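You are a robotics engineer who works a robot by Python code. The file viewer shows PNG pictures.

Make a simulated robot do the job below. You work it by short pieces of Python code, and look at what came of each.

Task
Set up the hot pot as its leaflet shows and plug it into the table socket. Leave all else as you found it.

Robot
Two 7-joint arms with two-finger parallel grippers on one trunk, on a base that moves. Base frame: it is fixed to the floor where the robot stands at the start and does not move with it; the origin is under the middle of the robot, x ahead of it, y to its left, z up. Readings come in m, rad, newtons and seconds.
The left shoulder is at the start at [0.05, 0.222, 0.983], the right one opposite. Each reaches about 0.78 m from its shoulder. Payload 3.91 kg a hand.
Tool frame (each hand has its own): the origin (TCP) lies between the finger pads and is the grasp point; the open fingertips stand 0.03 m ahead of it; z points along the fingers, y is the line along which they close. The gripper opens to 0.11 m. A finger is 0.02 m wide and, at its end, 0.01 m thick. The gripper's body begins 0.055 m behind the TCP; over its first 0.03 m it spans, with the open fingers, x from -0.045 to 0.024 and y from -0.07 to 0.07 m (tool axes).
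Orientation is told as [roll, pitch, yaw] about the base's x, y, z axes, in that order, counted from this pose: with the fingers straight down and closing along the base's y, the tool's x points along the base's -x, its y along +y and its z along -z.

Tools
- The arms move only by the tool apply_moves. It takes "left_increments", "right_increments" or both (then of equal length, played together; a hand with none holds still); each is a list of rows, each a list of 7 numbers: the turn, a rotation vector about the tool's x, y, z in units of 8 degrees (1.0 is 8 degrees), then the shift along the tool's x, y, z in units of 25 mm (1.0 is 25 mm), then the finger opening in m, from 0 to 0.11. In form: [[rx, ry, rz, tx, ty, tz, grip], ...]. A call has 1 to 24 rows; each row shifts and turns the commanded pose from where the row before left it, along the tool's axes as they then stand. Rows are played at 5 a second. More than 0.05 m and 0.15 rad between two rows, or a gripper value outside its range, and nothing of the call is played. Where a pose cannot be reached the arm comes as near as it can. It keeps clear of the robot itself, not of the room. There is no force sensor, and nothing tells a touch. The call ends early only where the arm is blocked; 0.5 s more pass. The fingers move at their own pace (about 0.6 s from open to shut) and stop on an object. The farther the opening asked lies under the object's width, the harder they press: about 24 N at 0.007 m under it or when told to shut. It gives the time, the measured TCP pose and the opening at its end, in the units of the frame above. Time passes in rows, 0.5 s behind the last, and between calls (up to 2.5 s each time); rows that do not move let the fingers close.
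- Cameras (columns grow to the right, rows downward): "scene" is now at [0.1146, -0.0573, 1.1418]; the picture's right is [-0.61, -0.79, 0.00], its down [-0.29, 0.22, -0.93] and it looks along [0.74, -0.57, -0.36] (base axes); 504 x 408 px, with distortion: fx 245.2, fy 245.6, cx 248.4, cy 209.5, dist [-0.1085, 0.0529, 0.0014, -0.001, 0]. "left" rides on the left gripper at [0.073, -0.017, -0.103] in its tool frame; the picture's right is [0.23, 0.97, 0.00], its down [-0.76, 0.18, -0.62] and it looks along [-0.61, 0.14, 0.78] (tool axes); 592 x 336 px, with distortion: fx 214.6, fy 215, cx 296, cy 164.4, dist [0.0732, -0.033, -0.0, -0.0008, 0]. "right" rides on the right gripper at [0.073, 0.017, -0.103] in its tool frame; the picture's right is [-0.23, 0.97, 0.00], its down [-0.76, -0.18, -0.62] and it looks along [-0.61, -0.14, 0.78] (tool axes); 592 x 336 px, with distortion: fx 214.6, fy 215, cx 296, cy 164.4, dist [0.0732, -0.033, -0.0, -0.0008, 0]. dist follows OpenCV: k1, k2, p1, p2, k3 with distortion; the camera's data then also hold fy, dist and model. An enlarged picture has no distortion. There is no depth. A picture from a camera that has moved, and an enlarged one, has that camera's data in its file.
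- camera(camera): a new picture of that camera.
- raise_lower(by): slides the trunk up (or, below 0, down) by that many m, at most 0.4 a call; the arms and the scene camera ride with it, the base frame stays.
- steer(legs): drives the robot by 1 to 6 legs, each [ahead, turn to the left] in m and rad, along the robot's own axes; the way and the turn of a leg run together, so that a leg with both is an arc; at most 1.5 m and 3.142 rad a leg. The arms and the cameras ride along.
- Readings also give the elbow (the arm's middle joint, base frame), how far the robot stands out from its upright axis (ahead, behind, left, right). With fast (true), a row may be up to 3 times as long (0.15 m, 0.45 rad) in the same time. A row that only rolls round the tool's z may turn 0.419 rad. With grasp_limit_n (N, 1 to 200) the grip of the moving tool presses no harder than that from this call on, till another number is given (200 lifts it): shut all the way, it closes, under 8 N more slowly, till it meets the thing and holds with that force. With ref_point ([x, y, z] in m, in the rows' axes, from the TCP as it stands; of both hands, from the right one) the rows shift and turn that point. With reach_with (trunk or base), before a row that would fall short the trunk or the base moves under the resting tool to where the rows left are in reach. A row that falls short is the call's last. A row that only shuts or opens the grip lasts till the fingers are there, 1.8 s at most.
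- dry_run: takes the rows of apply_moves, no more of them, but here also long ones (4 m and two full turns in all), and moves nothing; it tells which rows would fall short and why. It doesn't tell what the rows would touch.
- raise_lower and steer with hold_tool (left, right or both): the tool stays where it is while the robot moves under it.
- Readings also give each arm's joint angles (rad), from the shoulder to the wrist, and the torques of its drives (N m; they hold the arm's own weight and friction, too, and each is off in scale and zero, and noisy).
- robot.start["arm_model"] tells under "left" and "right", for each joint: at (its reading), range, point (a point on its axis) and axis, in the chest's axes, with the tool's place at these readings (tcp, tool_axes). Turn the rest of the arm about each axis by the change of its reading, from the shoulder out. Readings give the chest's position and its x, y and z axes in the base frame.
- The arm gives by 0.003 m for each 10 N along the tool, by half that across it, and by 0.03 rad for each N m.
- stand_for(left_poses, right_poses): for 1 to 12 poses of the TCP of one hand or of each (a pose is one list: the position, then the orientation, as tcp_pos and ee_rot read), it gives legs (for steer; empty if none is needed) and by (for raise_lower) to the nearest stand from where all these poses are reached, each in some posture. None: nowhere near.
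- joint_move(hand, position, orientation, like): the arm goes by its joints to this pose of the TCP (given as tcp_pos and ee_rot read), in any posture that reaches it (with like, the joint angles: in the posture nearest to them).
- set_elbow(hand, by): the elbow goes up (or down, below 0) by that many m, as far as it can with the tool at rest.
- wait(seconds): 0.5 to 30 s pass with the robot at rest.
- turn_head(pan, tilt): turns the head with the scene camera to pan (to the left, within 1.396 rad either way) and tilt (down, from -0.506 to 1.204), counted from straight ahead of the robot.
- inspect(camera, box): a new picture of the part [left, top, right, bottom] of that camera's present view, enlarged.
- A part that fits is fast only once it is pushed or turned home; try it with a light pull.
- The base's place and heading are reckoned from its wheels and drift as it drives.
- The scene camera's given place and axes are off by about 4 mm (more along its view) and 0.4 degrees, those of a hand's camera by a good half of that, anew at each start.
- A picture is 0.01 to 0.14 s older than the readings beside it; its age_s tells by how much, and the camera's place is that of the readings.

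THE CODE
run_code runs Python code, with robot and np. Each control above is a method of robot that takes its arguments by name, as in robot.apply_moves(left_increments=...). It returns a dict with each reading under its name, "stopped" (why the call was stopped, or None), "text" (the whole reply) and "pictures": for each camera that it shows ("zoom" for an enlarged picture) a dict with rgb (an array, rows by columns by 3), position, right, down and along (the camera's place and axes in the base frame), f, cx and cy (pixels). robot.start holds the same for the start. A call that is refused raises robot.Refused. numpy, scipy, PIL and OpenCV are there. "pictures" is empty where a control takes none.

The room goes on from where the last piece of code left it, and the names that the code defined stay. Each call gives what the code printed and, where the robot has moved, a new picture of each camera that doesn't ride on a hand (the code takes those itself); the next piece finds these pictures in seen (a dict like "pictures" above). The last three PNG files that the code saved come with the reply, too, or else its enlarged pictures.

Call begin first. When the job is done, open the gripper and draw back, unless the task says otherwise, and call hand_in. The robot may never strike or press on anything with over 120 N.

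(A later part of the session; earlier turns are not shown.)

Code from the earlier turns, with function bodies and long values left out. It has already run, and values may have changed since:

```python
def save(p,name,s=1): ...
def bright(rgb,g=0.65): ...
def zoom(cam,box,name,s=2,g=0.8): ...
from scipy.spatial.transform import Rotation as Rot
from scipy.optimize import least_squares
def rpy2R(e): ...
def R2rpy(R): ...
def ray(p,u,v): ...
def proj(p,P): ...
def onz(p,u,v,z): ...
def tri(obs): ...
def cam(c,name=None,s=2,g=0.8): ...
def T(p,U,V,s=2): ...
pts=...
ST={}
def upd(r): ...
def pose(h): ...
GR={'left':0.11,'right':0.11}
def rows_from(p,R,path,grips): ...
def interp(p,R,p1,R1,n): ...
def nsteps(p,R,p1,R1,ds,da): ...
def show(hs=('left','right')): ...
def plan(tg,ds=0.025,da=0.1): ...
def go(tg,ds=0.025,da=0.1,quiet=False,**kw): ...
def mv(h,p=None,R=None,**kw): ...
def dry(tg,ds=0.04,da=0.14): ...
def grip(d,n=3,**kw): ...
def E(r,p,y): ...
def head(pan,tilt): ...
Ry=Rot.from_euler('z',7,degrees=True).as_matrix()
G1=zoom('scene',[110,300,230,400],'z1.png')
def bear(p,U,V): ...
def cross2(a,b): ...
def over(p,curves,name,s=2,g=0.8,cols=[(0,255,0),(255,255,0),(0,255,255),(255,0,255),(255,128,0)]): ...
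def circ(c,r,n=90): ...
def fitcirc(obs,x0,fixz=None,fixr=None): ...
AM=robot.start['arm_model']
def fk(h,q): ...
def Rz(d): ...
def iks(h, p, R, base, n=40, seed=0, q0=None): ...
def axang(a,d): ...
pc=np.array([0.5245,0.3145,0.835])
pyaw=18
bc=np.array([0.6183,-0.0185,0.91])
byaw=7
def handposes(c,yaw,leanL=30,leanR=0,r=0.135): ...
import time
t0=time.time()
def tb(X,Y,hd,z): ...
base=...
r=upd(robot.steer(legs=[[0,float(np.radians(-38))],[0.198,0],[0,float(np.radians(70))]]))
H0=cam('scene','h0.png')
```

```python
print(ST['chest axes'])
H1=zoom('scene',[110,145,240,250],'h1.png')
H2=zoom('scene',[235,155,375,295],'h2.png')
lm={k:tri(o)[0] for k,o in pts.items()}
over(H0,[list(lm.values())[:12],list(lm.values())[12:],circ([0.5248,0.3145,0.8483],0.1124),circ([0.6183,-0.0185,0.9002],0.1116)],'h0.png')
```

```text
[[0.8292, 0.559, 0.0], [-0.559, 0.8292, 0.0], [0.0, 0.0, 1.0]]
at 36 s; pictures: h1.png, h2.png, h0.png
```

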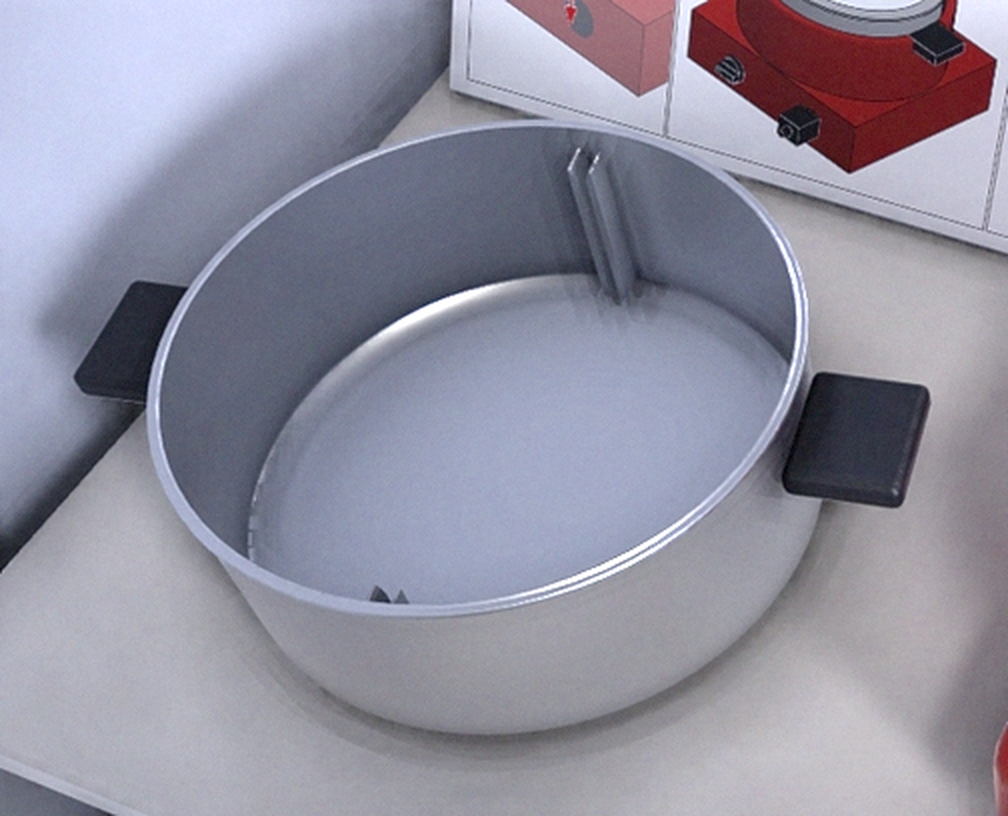

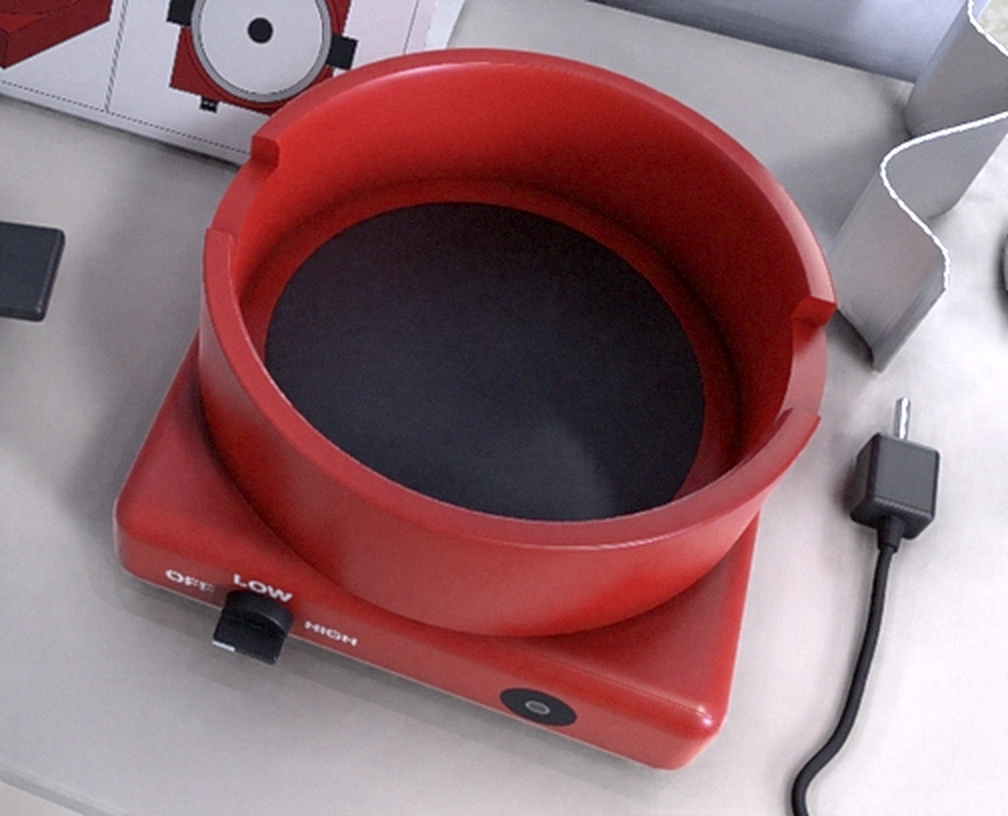

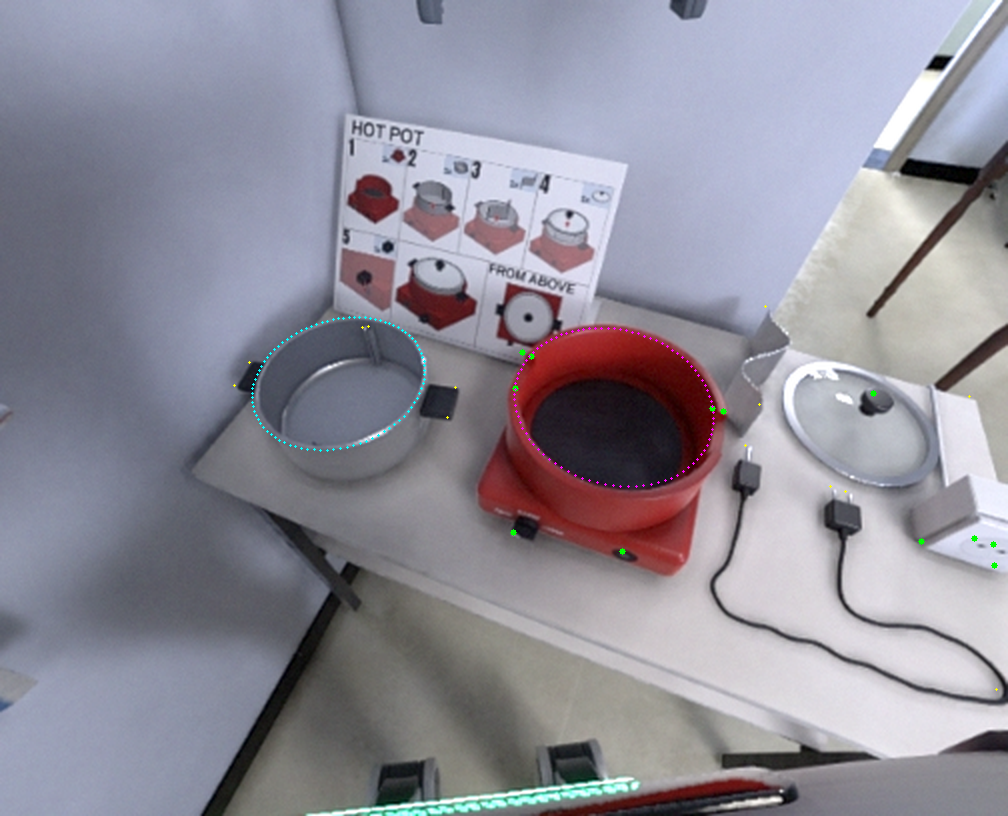

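```python
zh=0.831
hR=[onz(*T(H1,*q),zh) for q in [(818,373),(929,386),(905,495),(785,482)]]
hL=[onz(*T(H1,*q),zh) for q in [(134,280),(74,378)]]
print(np.array(hR),np.array(hL))
a=(hR[1]+hR[2])/2;b=(hL[0]+hL[1])/2; d=b-a; print('c',(a+b)/2,np.linalg.norm(d)/2,np.degrees(np.arctan2(-d[0],d[1])),'w',np.linalg.norm(hR[1]-hR[2]),np.linalg.norm(hL[1]-hL[0]))
ob=[T(H1,*q) for q in [(147,410),(190,285),(330,172),(540,119),(700,158),(808,310),(770,460),(620,578),(420,617),(230,565)]]
for z in (0.844,0.848): print(fitcirc(ob,[0.52,0.31,0.845,0.105],fixz=z))
N=[onz(*T(H2,*q),0.9) for q in [(252,137),(279,143),(206,229),(234,236),(838,304),(805,297),(820,417),(788,409)]]
print(np.array(N)); a=np.mean(N[:4],0); b=np.mean(N[4:],0); d=a-b; print('c',(a+b)/2,np.linalg.norm(d)/2,np.degrees(np.arctan2(-d[0],d[1])))
def basenow(): c=ST['chest position']; ax=ST['chest axes'][0]; return (c[0],c[1],np.degrees(np.arctan2(ax[1],ax[0])),c[2])
def handposes(c,yaw,leanL=28,leanR=12,r=0.135):
    ey=Rz(yaw)@[0,1,0]; ex=Rz(yaw)@[1,0,0]
    return {'left':(c+r*ey,axang(ex,leanL)@E(0,0,yaw+90)),'right':(c-r*ey,axang(ex,leanR)@E(0,0,yaw-90))}
bn=list(basenow()); bn[3]=1.16
for z in (0.84,1.02):
    hp=handposes(np.array([0.521,0.311,z]),18)
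    for h in hp:
        print(z,h)
        for q,e,m in sorted(iks(h,*hp[h],bn,n=24),key=lambda s:-s[1][2]): print('  ',q.round(2),Ry.T@e,round(m,2))
```

```text
[[0.5804 0.2108 0.831 ]
 [0.594  0.1733 0.831 ]
 [0.5496 0.1561 0.831 ]
 [0.5349 0.1946 0.831 ]] [[0.4984 0.4561 0.831 ]
 [0.454  0.4404 0.831 ]]
c [0.524  0.3065 0.831 ] 0.14962870272143483 18.61952762066081 w 0.047609071307395306 0.04710028005351408
(array([ 0.5279,  0.3123, -0.1997,  0.1132]), np.float64(0.001991493336618383))
(array([0.5257, 0.3092, 0.845 , 0.1122]), np.float64(0.001975123709236179))
[[ 0.6284  0.0966  0.9   ]
 [ 0.6307  0.0851  0.9   ]
 [ 0.5748  0.0906  0.9   ]
 [ 0.577   0.0791  0.9   ]
 [ 0.6574 -0.1408  0.9   ]
 [ 0.6547 -0.1288  0.9   ]
 [ 0.6027 -0.1466  0.9   ]
 [ 0.6006 -0.1355  0.9   ]]
c [ 0.6158 -0.025   0.9   ] 0.11365149791170907 6.589349850349453
0.84 left
   [ 1.69 -0.37  2.52  1.05 -2.86 -0.68  1.35] [0.3832 0.1231 1.1776] 0.0
   [ 1.68 -0.38  2.48  1.05  0.34  0.68 -1.82] [0.3839 0.1192 1.1743] 0.02
   [ 1.67 -0.39  2.45  1.05  0.39  0.69 -1.85] [0.3844 0.1162 1.1717] 0.01
   [ 1.66 -0.4   2.42  1.05  0.42  0.69 -1.86] [0.3847 0.1141 1.1698] 0.0
   [ 1.3   0.48 -1.61  1.05 -2.17  1.48 -1.17] [0.2687 0.3058 1.0855] 0.52
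   [ 1.17  0.47 -1.36  1.05 -2.36  1.57 -1.24] [0.2621 0.3    1.0578] 0.44
   [ 1.03  0.42 -1.07  1.05  0.55 -1.66  1.79] [0.2582 0.2855 1.026 ] 0.35
   [ 0.95  0.37 -0.86  1.05 -2.77  1.7  -1.44] [0.2583 0.2706 1.0056] 0.09
   [ 0.9   0.33 -0.74  1.05  0.26 -1.72  1.64] [0.2595 0.2599 0.9945] 0.29
   [ 0.79  0.13 -0.31  1.05 -0.18 -1.73  1.4 ] [0.2726 0.2094 0.9641] 0.28
0.84 right
   [ 1.21  0.15 -1.45  1.18  1.27 -1.29  2.87] [ 0.5492 -0.2105  1.056 ] 0.13
   [ 1.13  0.13 -1.33  1.18 -1.98  1.36 -0.3 ] [ 0.5414 -0.2106  1.0382] 0.53
   [ 0.65 -0.38 -0.21  1.18  0.   -1.77  2.24] [ 0.4003 -0.1323  0.9523] 0.02
   [ 0.71 -0.21 -0.46  1.18 -2.84  1.74 -0.72] [ 0.4371 -0.1607  0.9519] 0.02
1.02 left
   [ 2.11 -0.4   2.56  1.21  0.28  0.91 -1.97] [0.3567 0.0977 1.2895] 0.0
   [ 2.11 -0.4   2.56  1.21  0.28  0.91 -1.97] [0.3568 0.0975 1.2893] 0.0
   [ 2.11 -0.4   2.56  1.21 -2.86 -0.91  1.17] [0.3568 0.0975 1.2893] 0.0
   [ 2.11 -0.4   2.56  1.21 -2.86 -0.91  1.17] [0.3568 0.0975 1.2893] 0.0
   [ 1.78  0.53 -1.85  1.21 -1.79  1.65 -1.21] [0.26   0.3188 1.2106] 0.36
   [ 1.53  0.55 -1.41  1.21  1.02 -1.85  1.85] [0.2615 0.323  1.1537] 0.15
   [ 1.03 -0.12  0.1   1.21 -0.69 -2.    0.96] [0.339  0.171  1.0259] 0.0
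1.02 right
   [ 2.24 -0.12 -2.54  1.28 -0.31  0.89 -0.65] [ 0.4834 -0.1647  1.3298] 0.03
   [ 2.15 -0.02 -2.35  1.28  2.55 -0.96  2.65] [ 0.51   -0.1829  1.3117] 0.21
   [ 1.77  0.18 -1.71  1.28 -1.31  1.32 -0.21] [ 0.5651 -0.2137  1.2148] 0.58
at 36 s; pictures: none, as the robot has not moved
```

```python
pc=np.array([0.5245,0.3075,0.0]); pyaw=18.5
def hp_at(z,c=None,yaw=None,**k):
    c=pc if c is None else c
    return handposes(np.array([c[0],c[1],z]),pyaw if yaw is None else yaw,**k)
GR['left']=0.085
hp=hp_at(1.15,r=0.05)
dry({'left':hp['left']})
mv('left',*hp['left'])
print(Ry.T@ST['left_elbow'])
```

```text
every row is in reach
left pos [0.5097, 0.3558, 1.1522] rot [  0.  -27.9 108.5] w 0.0848 elb [0.2532, 0.3066, 1.3375] 
   q [2.011, 0.333, -1.993, 1.216, 1.623, -1.717, 2.061] tq [14.43, -0.51, 3.8, -2.25, -0.53, -0.12, 0.05]
base [0.1642, -0.1205, 0.591] chest [0.1609, -0.1221, 1.2208] out [0.614, 0.293, 0.376, 0.542] t 39.1
[0.2887 0.2735 1.3375]
at 39 s; pictures: scene
```

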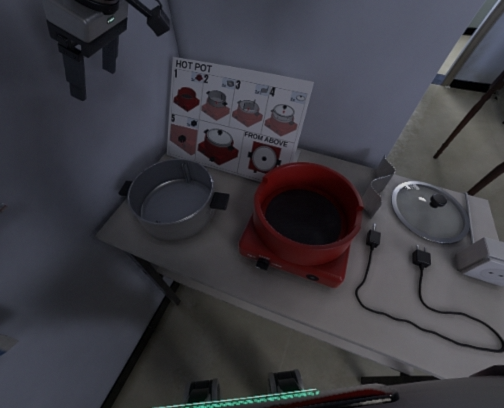

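```python
hp=hp_at(0.97,r=0.125)
mv('left',*hp['left']); print(Ry.T@ST['left_elbow'])
Rr=hp['right'][1]
pr=np.array([0.58,-0.12,1.18])
sol=iks('right',pr,Rr,basenow(),n=30)
for q,e,m in sorted(sol,key=lambda s:-s[1][2]): print('  ',q.round(2),Ry.T@e,round(m,2))
L0=cam('left','l0.png')
```

```text
left pos [0.4844, 0.4248, 0.9673] rot [ -0.1 -28.1 108.3] w 0.0848 elb [0.2443, 0.3386, 1.2452] 
   q [1.693, 0.44, -2.122, 1.19, 1.419, -1.377, 2.096] tq [15.15, 0.35, 3.73, -1.09, -0.4, -0.2, 0.1]
base [0.1642, -0.1206, 0.591] chest [0.1609, -0.1222, 1.2214] out [0.63, 0.293, 0.408, 0.542] t 41.2
[0.2837 0.3063 1.2452]
   [-0.2   2.31  0.43  2.1   2.4  -1.17  2.48] [ 0.4402 -0.4811  1.4197] 0.26
   [ 2.66  1.06 -2.32  2.1  -0.95  1.38 -0.46] [ 0.4804 -0.503   1.3554] 0.25
   [ 2.08  1.17 -1.62  2.1   2.03 -1.63  2.82] [ 0.5157 -0.5006  1.2858] 0.18
   [ 1.96  1.17 -1.48  2.1  -1.14  1.67 -0.3 ] [ 0.5212 -0.4978  1.2735] 0.33
   [ 1.32  1.02 -0.72  2.1  -1.29  1.98 -0.18] [ 0.55   -0.4606  1.1953] 0.02
   [ 1.3   1.   -0.68  2.1  -1.3   2.01 -0.17] [ 0.5516 -0.4566  1.1899] 0.0
at 41 s; pictures: scene, l0.png
```

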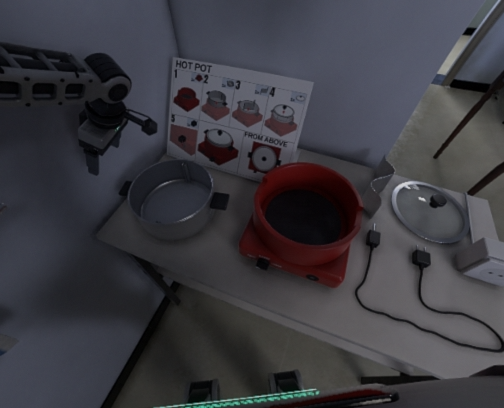

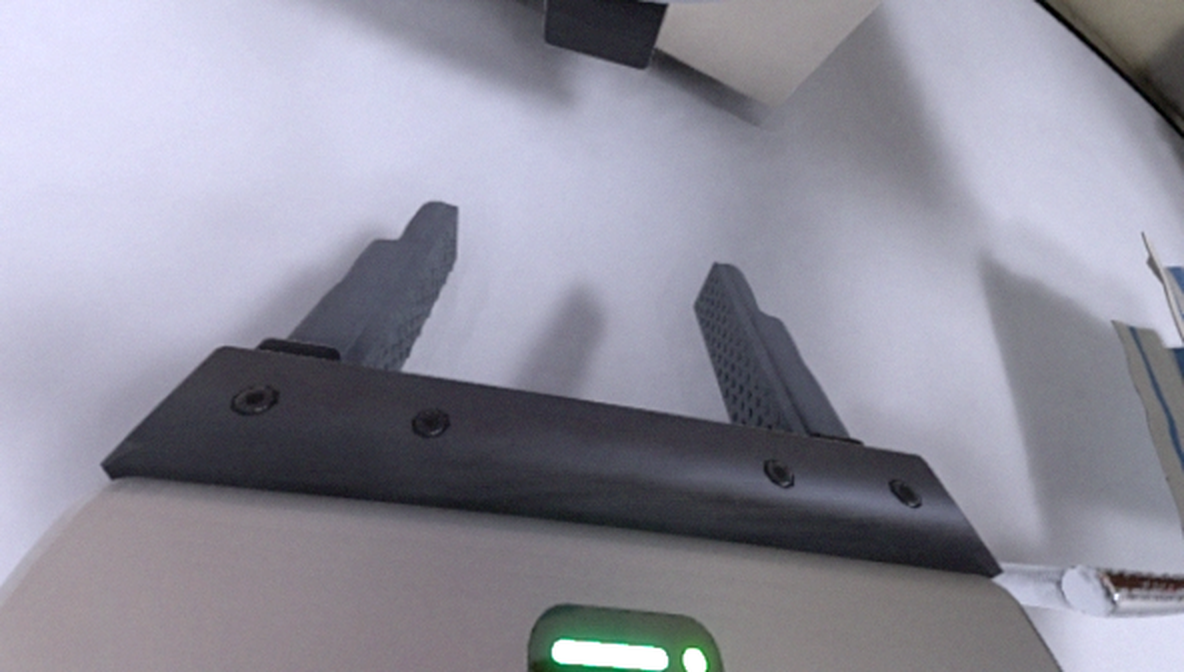

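```python
def jm(h,p,R,like=None):
    kw={} if like is None else {'like':[float(x) for x in like]}
    r=upd(robot.joint_move(hand=h,position=[float(x) for x in p],orientation=[float(x) for x in R2rpy(R)],**kw)); print(r['stopped']); show((h,)); return r
try:
    jm('right',[0.6,-0.12,1.16],Rr,like=[2.0,1.1,-1.5,2.0,-1.14,1.6,-0.3])
except robot.Refused as e: print('refused',e)
```

```text
None
right pos [0.5993, -0.1204, 1.1598] rot [ -0.2  12.1 -71.8] w 0.11 elb [0.5792, -0.4309, 1.2618] 
   q [1.923, 1.19, -1.525, 2.063, -1.19, 1.637, -0.367] tq [9.13, -2.82, 5.54, -1.88, 0.18, -0.11, 0.01]
base [0.1642, -0.1205, 0.591] chest [0.1603, -0.1206, 1.22] out [0.631, 0.293, 0.406, 0.554] t 46.5
at 47 s; pictures: scene
```

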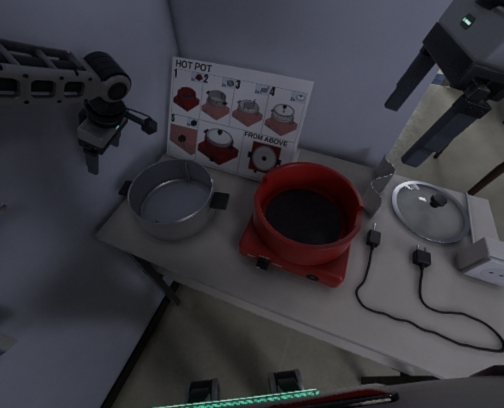

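```python
def handposes(c,yaw,leanL=28,leanR=8,rL=0.133,rR=0.140):
    ey=Rz(yaw)@[0,1,0]; ex=Rz(yaw)@[1,0,0]
    return {'left':(c+rL*ey,axang(ex,leanL)@E(0,0,yaw+90)),'right':(c-rR*ey,axang(ex,leanR)@E(0,0,yaw-90))}
GR['right']=0.085
hp=hp_at(1.0)
dry({'right':hp['right']})
mv('right',*hp['right'])
hp=hp_at(0.89,rL=0.127)
go(hp,ds=0.015); print(Ry.T@ST['left_elbow'])
L1=cam('left','l0.png'); R1=cam('right','r0.png')
H3=zoom('scene',[80,110,260,260],'h1.png')
```

```text
every row is in reach
right pos [0.5675, 0.1771, 1.0] rot [  0.2   7.9 -71.2] w 0.0851 elb [0.5871, -0.1333, 1.216] 
   q [1.574, 0.159, -1.691, 1.25, -1.503, 1.323, -0.223] tq [14.99, 0.48, 5.54, 0.12, -0.1, -0.25, 0.01]
base [0.1642, -0.1205, 0.591] chest [0.161, -0.122, 1.2204] out [0.63, 0.293, 0.406, 0.314] t 49.8
left pos [0.4842, 0.4268, 0.8904] rot [  0.1 -28.2 108.9] w 0.0848 elb [0.2618, 0.325, 1.1985] 
   q [1.527, 0.374, -2.149, 1.04, 1.375, -1.257, 2.112] tq [14.94, 0.35, 2.98, -1.25, -0.47, -0.12, 0.1]
right pos [0.5682, 0.1727, 0.8888] rot [  0.2   8.  -71.2] w 0.0851 elb [0.5754, -0.1251, 1.1607] 
   q [1.381, 0.12, -1.782, 1.143, -1.616, 1.147, -0.265] tq [14.31, -1.06, 5.62, 0.77, -0.06, -0.19, -0.03]
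base [0.1642, -0.1205, 0.591] chest [0.161, -0.122, 1.2204] out [0.632, 0.293, 0.389, 0.307] t 51.8
[0.2995 0.2907 1.1985]
at 52 s; pictures: scene, l0.png, r0.png, h1.png
```

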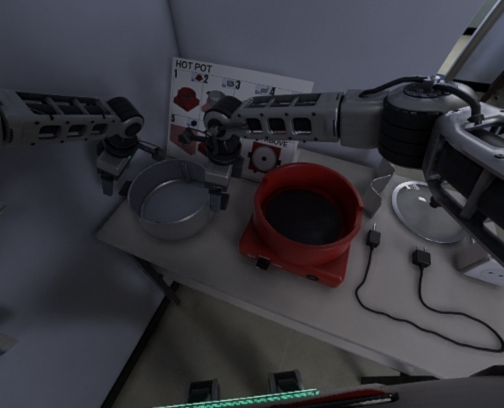

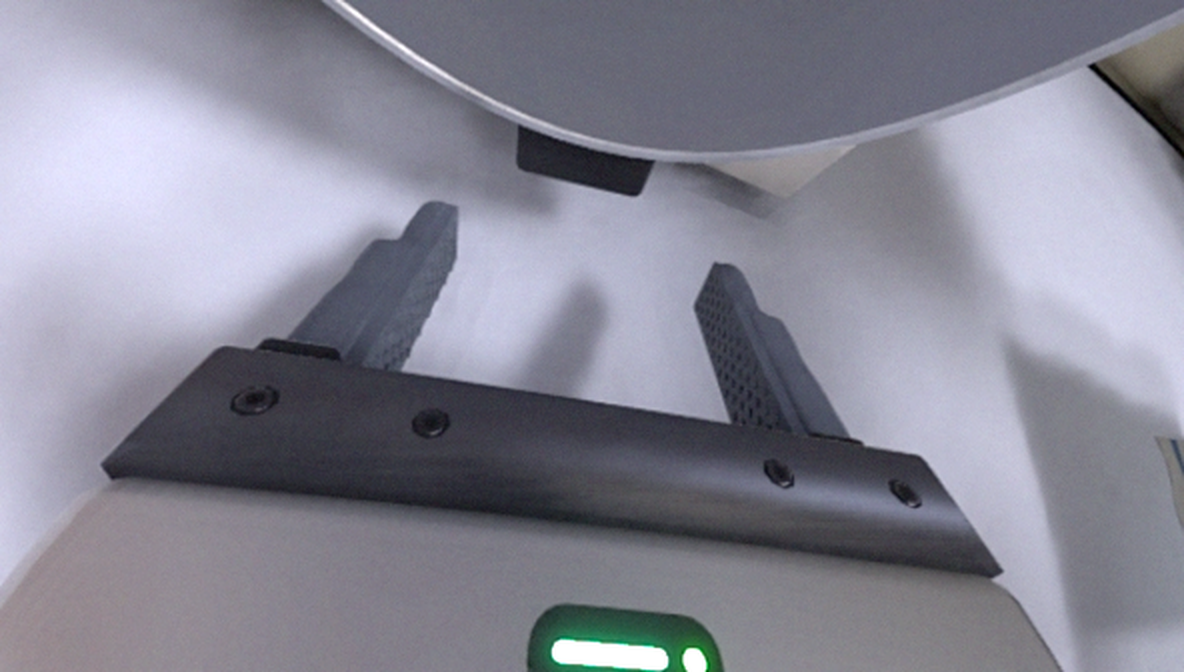

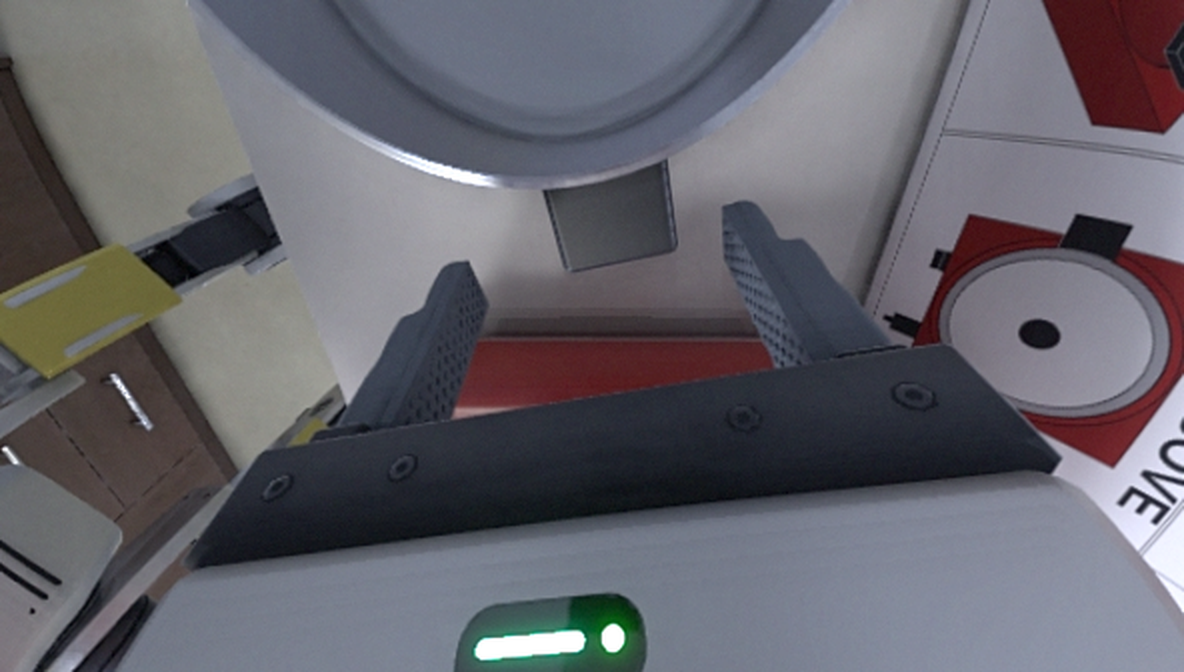

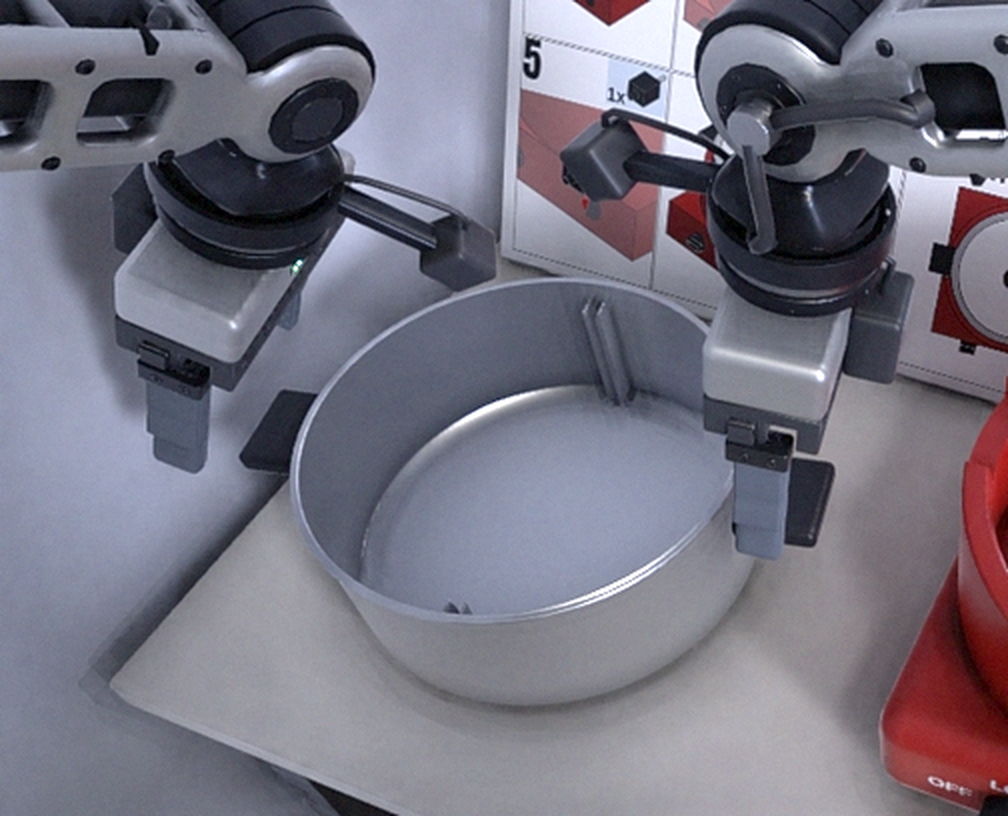

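```python
print('L far',tri([T(L0,546,41),T(L1,517,168)]),tri([T(L0,546,41),T(L1,517,168),T(H1,134,280)]))
print('L near',tri([T(L0,649,69),T(L1,641,197)]),tri([T(L0,649,69),T(L1,641,197),T(H1,74,378)]))
print('R far',tri([T(R1,678,249),T(H1,929,386)]))
print('R near',tri([T(R1,567,272),T(H1,905,495)]))
for z in (0.826,0.831):
    print(z,[onz(*T(R1,*q),z) for q in [(678,249),(567,272)]],[onz(*T(L1,*q),z) for q in [(517,168),(641,197)]])
ob=[T(L1,*q) for q in [(325,3),(420,70),(520,125),(660,160),(850,146),(1085,67)]]+[T(R1,*q) for q in [(190,3),(300,105),(420,170),(520,189),(660,163),(760,88),(850,3)]]+[T(L0,640,3)]
print(fitcirc(ob,[0.52,0.31,0.845,0.11]))
# fingertip check in scene cam
for h in ('left','right'):
    p,R=pose(h); w=ST[h+'_gripper_width']
    globals()['ft'+h]=[p+R@[sx*0.01,sy*(w/2+t),0.03] for sx in(-1,1) for sy in (-1,1) for t in (0,0.01)]
over(H3,[ftleft,ftright],'h1.png'); over(R1,[ftright],'r0.png'); over(L1,[ftleft],'l0.png')
```

```text
L far (array([0.5106, 0.4501, 0.8325]), [0.0, 0.0]) (array([0.5065, 0.4663, 0.8164]), [0.0046, 0.001, 0.0041])
L near (array([0.4661, 0.4351, 0.832 ]), [0.0, 0.0]) (array([0.4589, 0.4463, 0.8201]), [0.004, 0.0002, 0.0039])
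R far (array([0.6003, 0.1746, 0.8263]), [0.0031, 0.0031])
R near (array([0.5554, 0.1579, 0.8245]), [0.0022, 0.0022])
0.826 [array([0.6031, 0.1727, 0.826 ]), array([0.5572, 0.157 , 0.826 ])] [array([0.5091, 0.4571, 0.826 ]), array([0.4624, 0.4408, 0.826 ])]
0.831 [array([0.6021, 0.1744, 0.831 ]), array([0.5574, 0.1592, 0.831 ])] [array([0.5103, 0.4517, 0.831 ]), array([0.4655, 0.4361, 0.831 ])]
(array([0.533 , 0.3063, 0.8489, 0.1106]), np.float64(0.002401756649915987))
at 52 s; pictures: h1.png, r0.png, l0.png
```

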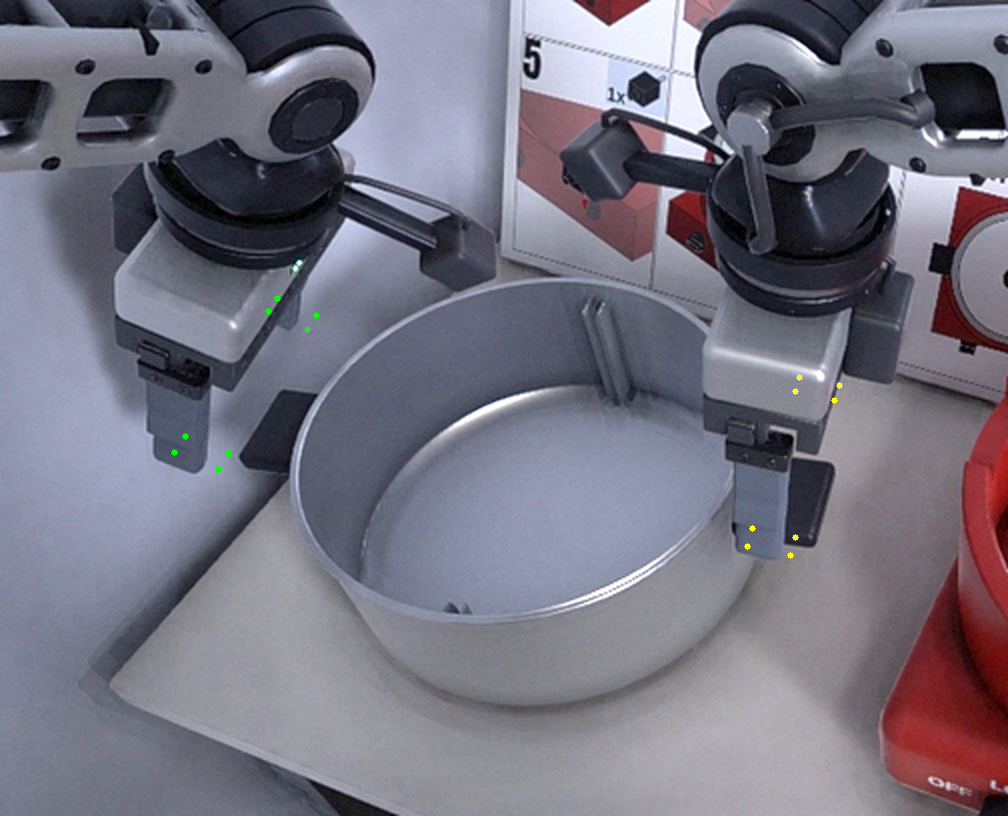

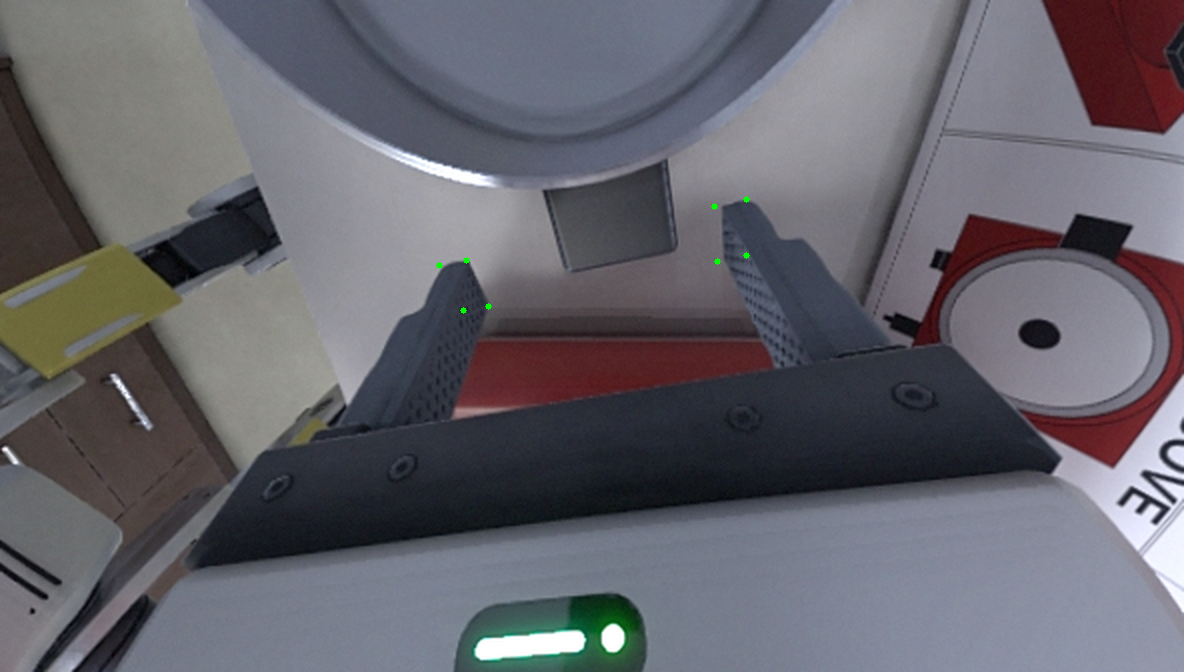

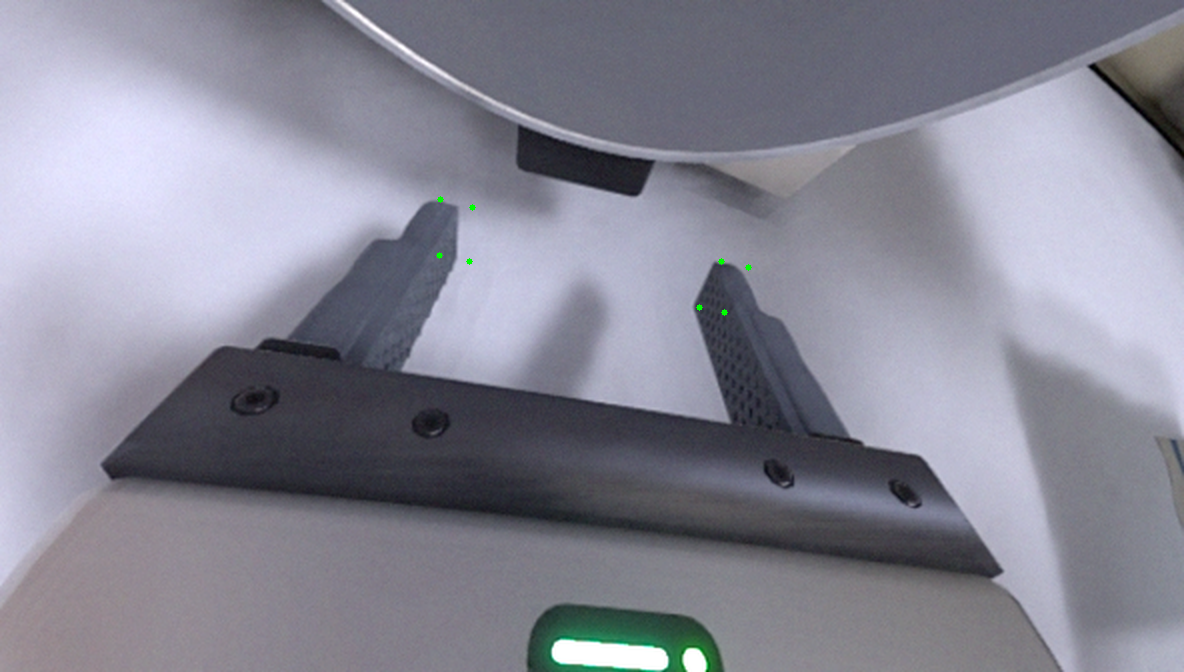

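```python
pc=np.array([0.5323,0.3048,0]); pyaw=18.6
go(hp_at(0.87),ds=0.01,quiet=True)
go(hp_at(0.836),ds=0.008)
L2=cam('left','l0.png'); R2=cam('right','r0.png')
H3=zoom('scene',[80,110,260,260],'h1.png')
```

```text
left pos [0.4886, 0.4306, 0.835] rot [  0.  -27.6 108.5] w 0.0848 elb [0.2749, 0.3051, 1.1544] 
   q [1.374, 0.288, -2.124, 0.824, 1.354, -1.171, 2.047] tq [14.95, 0.61, 2.69, -1.25, -0.4, -0.11, 0.08]
right pos [0.5753, 0.1734, 0.8363] rot [  0.3   8.  -71.1] w 0.0851 elb [0.5636, -0.1224, 1.1309] 
   q [1.278, 0.07, -1.803, 0.984, -1.637, 1.07, -0.356] tq [14.39, -1.44, 4.58, 0.34, -0.06, -0.22, 0.03]
base [0.1642, -0.1205, 0.591] chest [0.161, -0.122, 1.2204] out [0.639, 0.293, 0.363, 0.293] t 54.4
at 54 s; pictures: scene, l0.png, r0.png, h1.png
```

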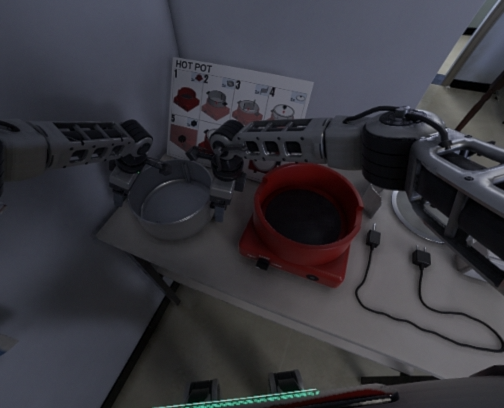

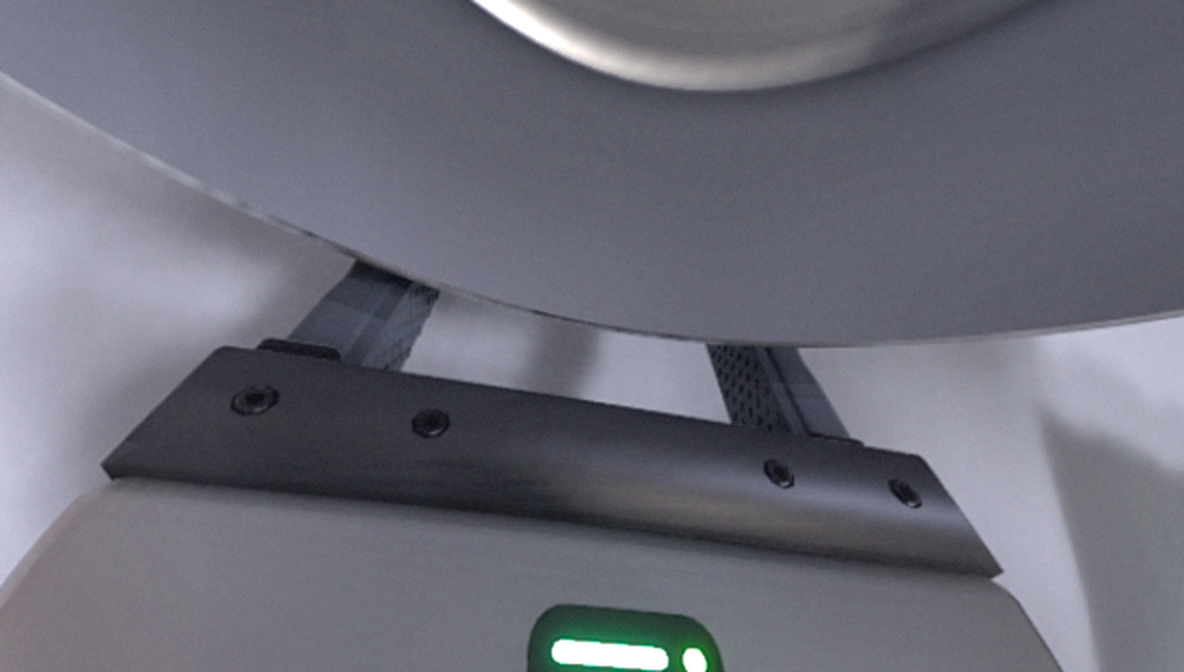

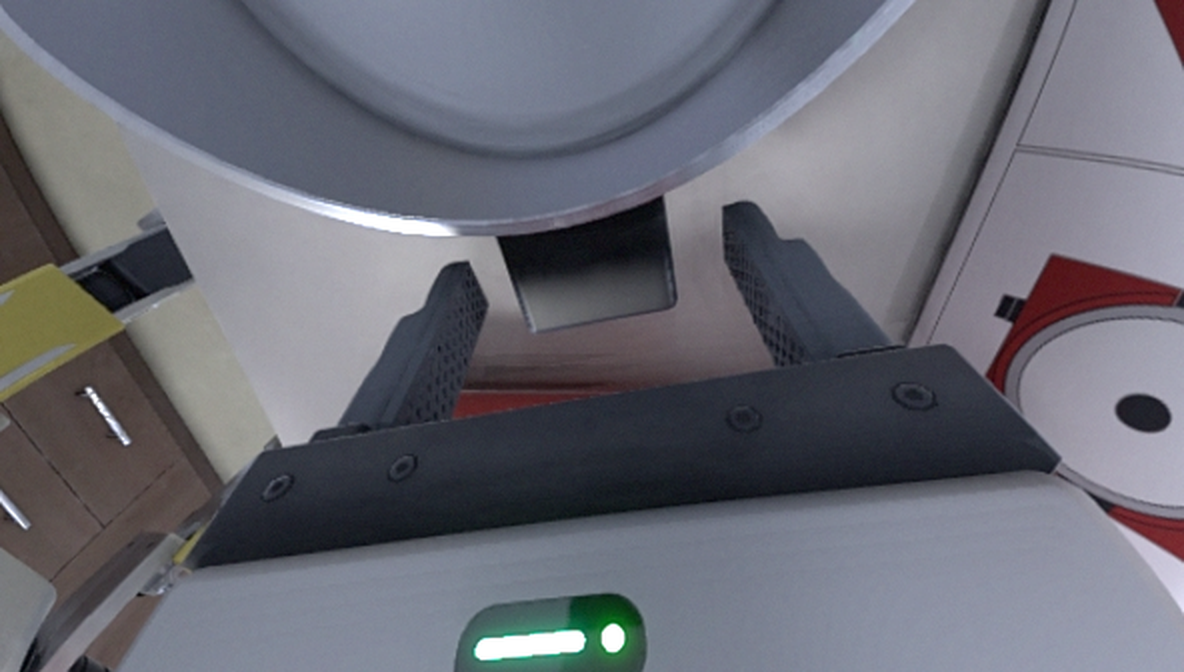

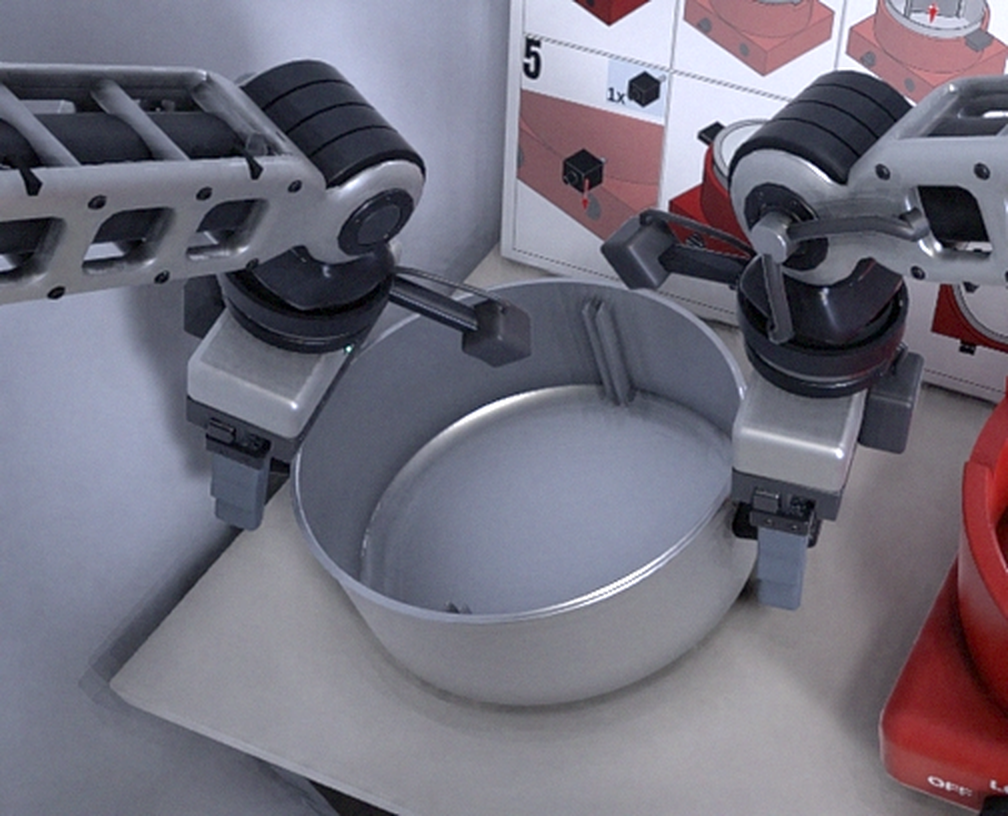

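```python
print('R far',tri([T(R1,678,249),T(R2,677,305)]),'R near',tri([T(R1,567,272),T(R2,532,333)]))
grip({'left':0.056,'right':0.056},n=2)
grip({'left':0.0,'right':0.0},n=3)
show()
G0={h:pose(h) for h in('left','right')}; potc0=np.array([pc[0],pc[1],0.755]); poty0=pyaw
def potgo(c,yaw,**k):
    Rd=Rz(yaw-poty0)
    return go({h:(np.array(c)+Rd@(G0[h][0]-potc0),Rd@G0[h][1]) for h in G0},**k)
potgo(potc0+[0.002,-0.006,0.03],pyaw,ds=0.006)
R3=cam('right','r0.png')
H3=zoom('scene',[80,110,260,260],'h1.png')
```

```text
R far (array([0.6029, 0.1734, 0.8281]), [0.0002, 0.0002]) R near (array([0.5576, 0.1574, 0.8272]), [0.0004, 0.0004])
{'left': 0.056, 'right': 0.056} None
{'left': 0.0499, 'right': 0.0496} None
left pos [0.4885, 0.4305, 0.835] rot [  0.  -27.6 108.9] w 0.0499 elb [0.275, 0.3071, 1.154] 
   q [1.372, 0.284, -2.122, 0.817, 1.356, -1.176, 2.049] tq [14.68, 0.89, 2.32, -1.26, -0.38, -0.13, 0.04]
right pos [0.5761, 0.173, 0.837] rot [  0.2   8.  -71.2] w 0.0496 elb [0.5609, -0.1215, 1.1301] 
   q [1.279, 0.072, -1.803, 0.988, -1.637, 1.07, -0.351] tq [14.67, -1.09, 4.61, 0.07, -0.03, -0.17, -0.03]
base [0.1642, -0.1205, 0.591] chest [0.161, -0.1219, 1.2204] out [0.634, 0.293, 0.362, 0.294] t 56.1
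left pos [0.4935, 0.4234, 0.8681] rot [  0.1 -28.1 109. ] w 0.0499 elb [0.2751, 0.3118, 1.1802] 
   q [1.452, 0.309, -2.14, 0.92, 1.372, -1.223, 2.086] tq [16.87, 0.78, 3.01, -2.32, -0.53, -0.19, 0.08]
right pos [0.5784, 0.1666, 0.8657] rot [  0.2   8.  -71.2] w 0.0001 elb [0.5766, -0.131, 1.1489] 
   q [1.333, 0.126, -1.792, 1.094, -1.632, 1.108, -0.307] tq [14.11, -1.46, 5.06, 0.09, 0.04, -0.18, -0.03]
base [0.1642, -0.1206, 0.591] chest [0.1615, -0.1213, 1.2226] out [0.633, 0.293, 0.37, 0.309] t 57.9
at 58 s; pictures: scene, r0.png, h1.png
```

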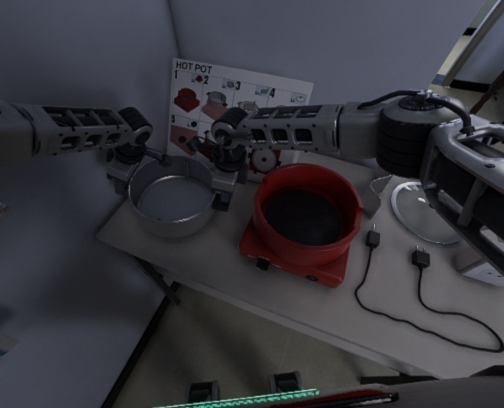

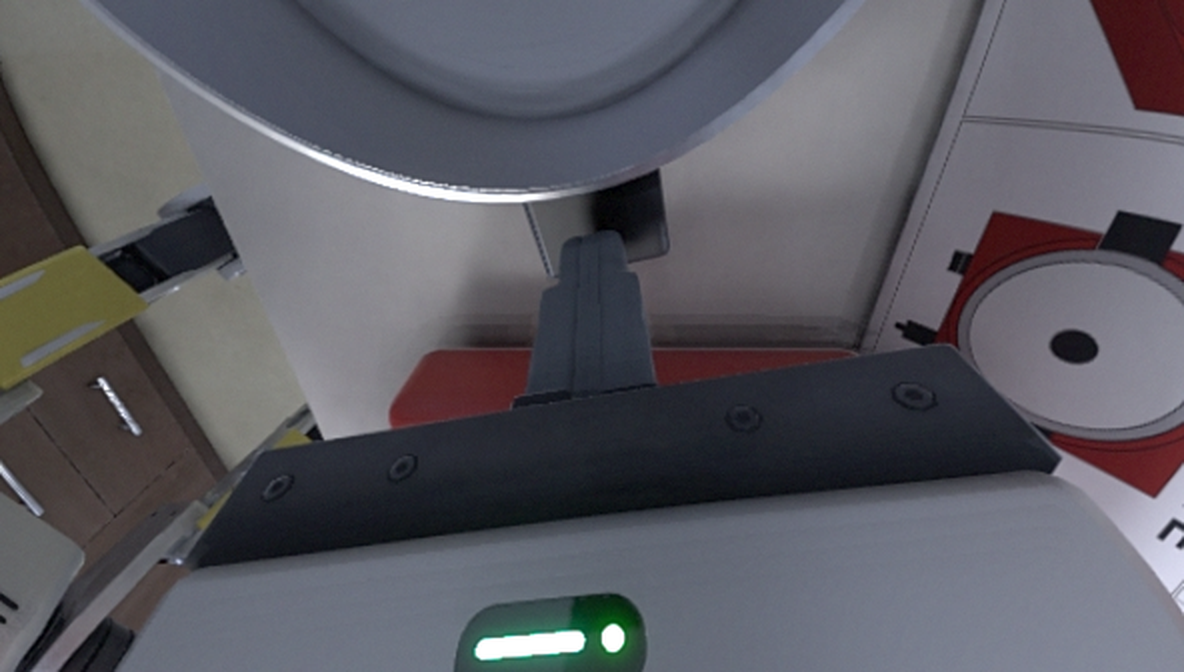

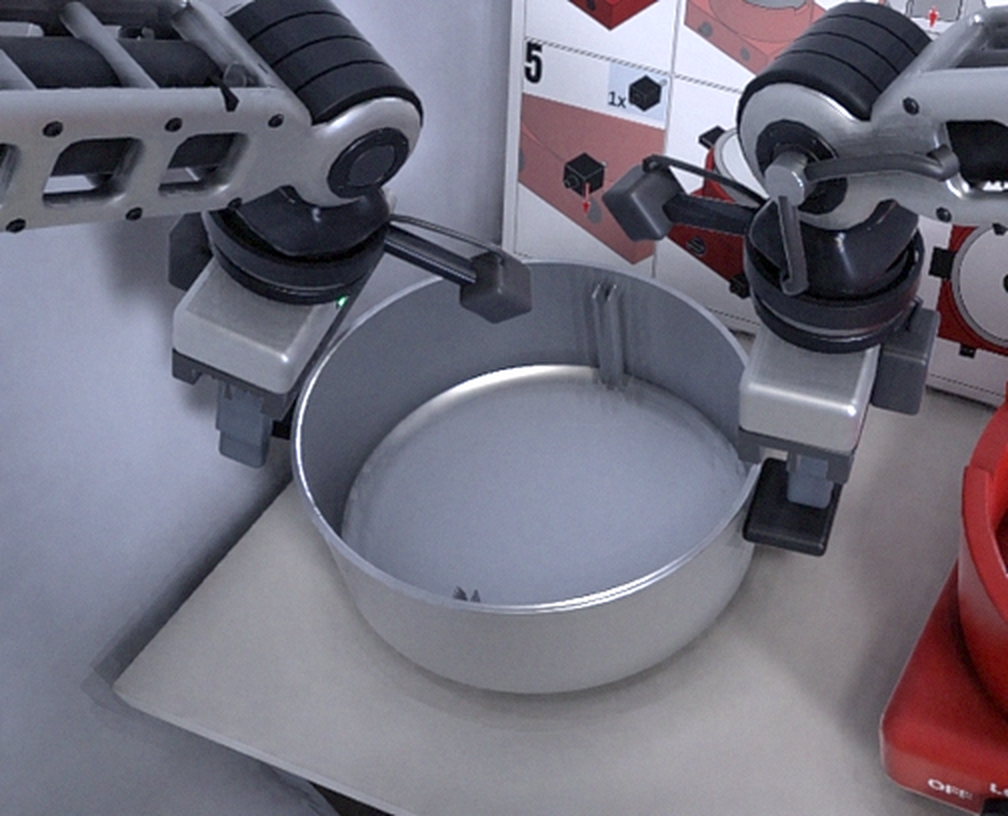

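```python
L3=cam('left','l0.png')
for i in range(3):
    upd(robot.wait(seconds=0.5)); print(ST['left_joint torques'],ST['right_joint torques'],ST['left_gripper_width'])
p,R=pose('right'); mv('right',p+[0,0,0.012],ds=0.006,quiet=True)
grip({'right':0.085})
mv('left',G0['left'][0]+[0.0005,-0.002,0.0],G0['left'][1],ds=0.004)
for i in range(3):
    upd(robot.wait(seconds=0.5)); print(ST['left_joint torques'],ST['right_joint torques'],ST['left_gripper_width'])
L4=cam('left','l1.png')
H3=zoom('scene',[80,110,260,260],'h1.png')
```

```text
[16.35, 0.91, 3.26, -1.99, -0.49, -0.16, 0.07] [14.25, -1.36, 4.85, 0.52, 0.01, -0.11, -0.01] 0.0499
[16.32, 0.8, 3.27, -1.61, -0.52, -0.18, 0.11] [15.12, -1.0, 4.76, 0.18, 0.03, -0.11, 0.0] 0.0499
[16.39, 0.38, 3.24, -1.8, -0.47, -0.23, 0.08] [14.84, -0.86, 5.27, 0.33, 0.08, -0.13, 0.04] 0.0499
{'right': 0.0851} None
left pos [0.4881, 0.4284, 0.8353] rot [  0.1 -26.9 108.8] w 0.0499 elb [0.2743, 0.3051, 1.1556] 
   q [1.37, 0.293, -2.121, 0.827, 1.361, -1.168, 2.051] tq [12.41, 1.0, 1.57, 0.11, -0.15, -0.06, -0.09]
base [0.1642, -0.1205, 0.591] chest [0.1615, -0.1216, 1.2227] out [0.631, 0.293, 0.364, 0.312] t 63.7
[12.33, 0.57, 1.72, -0.46, -0.03, -0.32, -0.2] [14.92, -0.63, 5.14, 0.38, 0.01, -0.12, 0.03] 0.0499
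[11.99, 0.63, 1.59, -0.61, -0.04, -0.31, -0.14] [14.84, -0.91, 4.99, 0.34, 0.01, -0.14, -0.04] 0.0499
[12.18, 0.39, 1.52, -0.32, -0.11, -0.3, -0.08] [14.94, -0.54, 5.06, 0.4, -0.03, -0.17, 0.01] 0.0499
at 65 s; pictures: scene, l0.png, l1.png, h1.png
```

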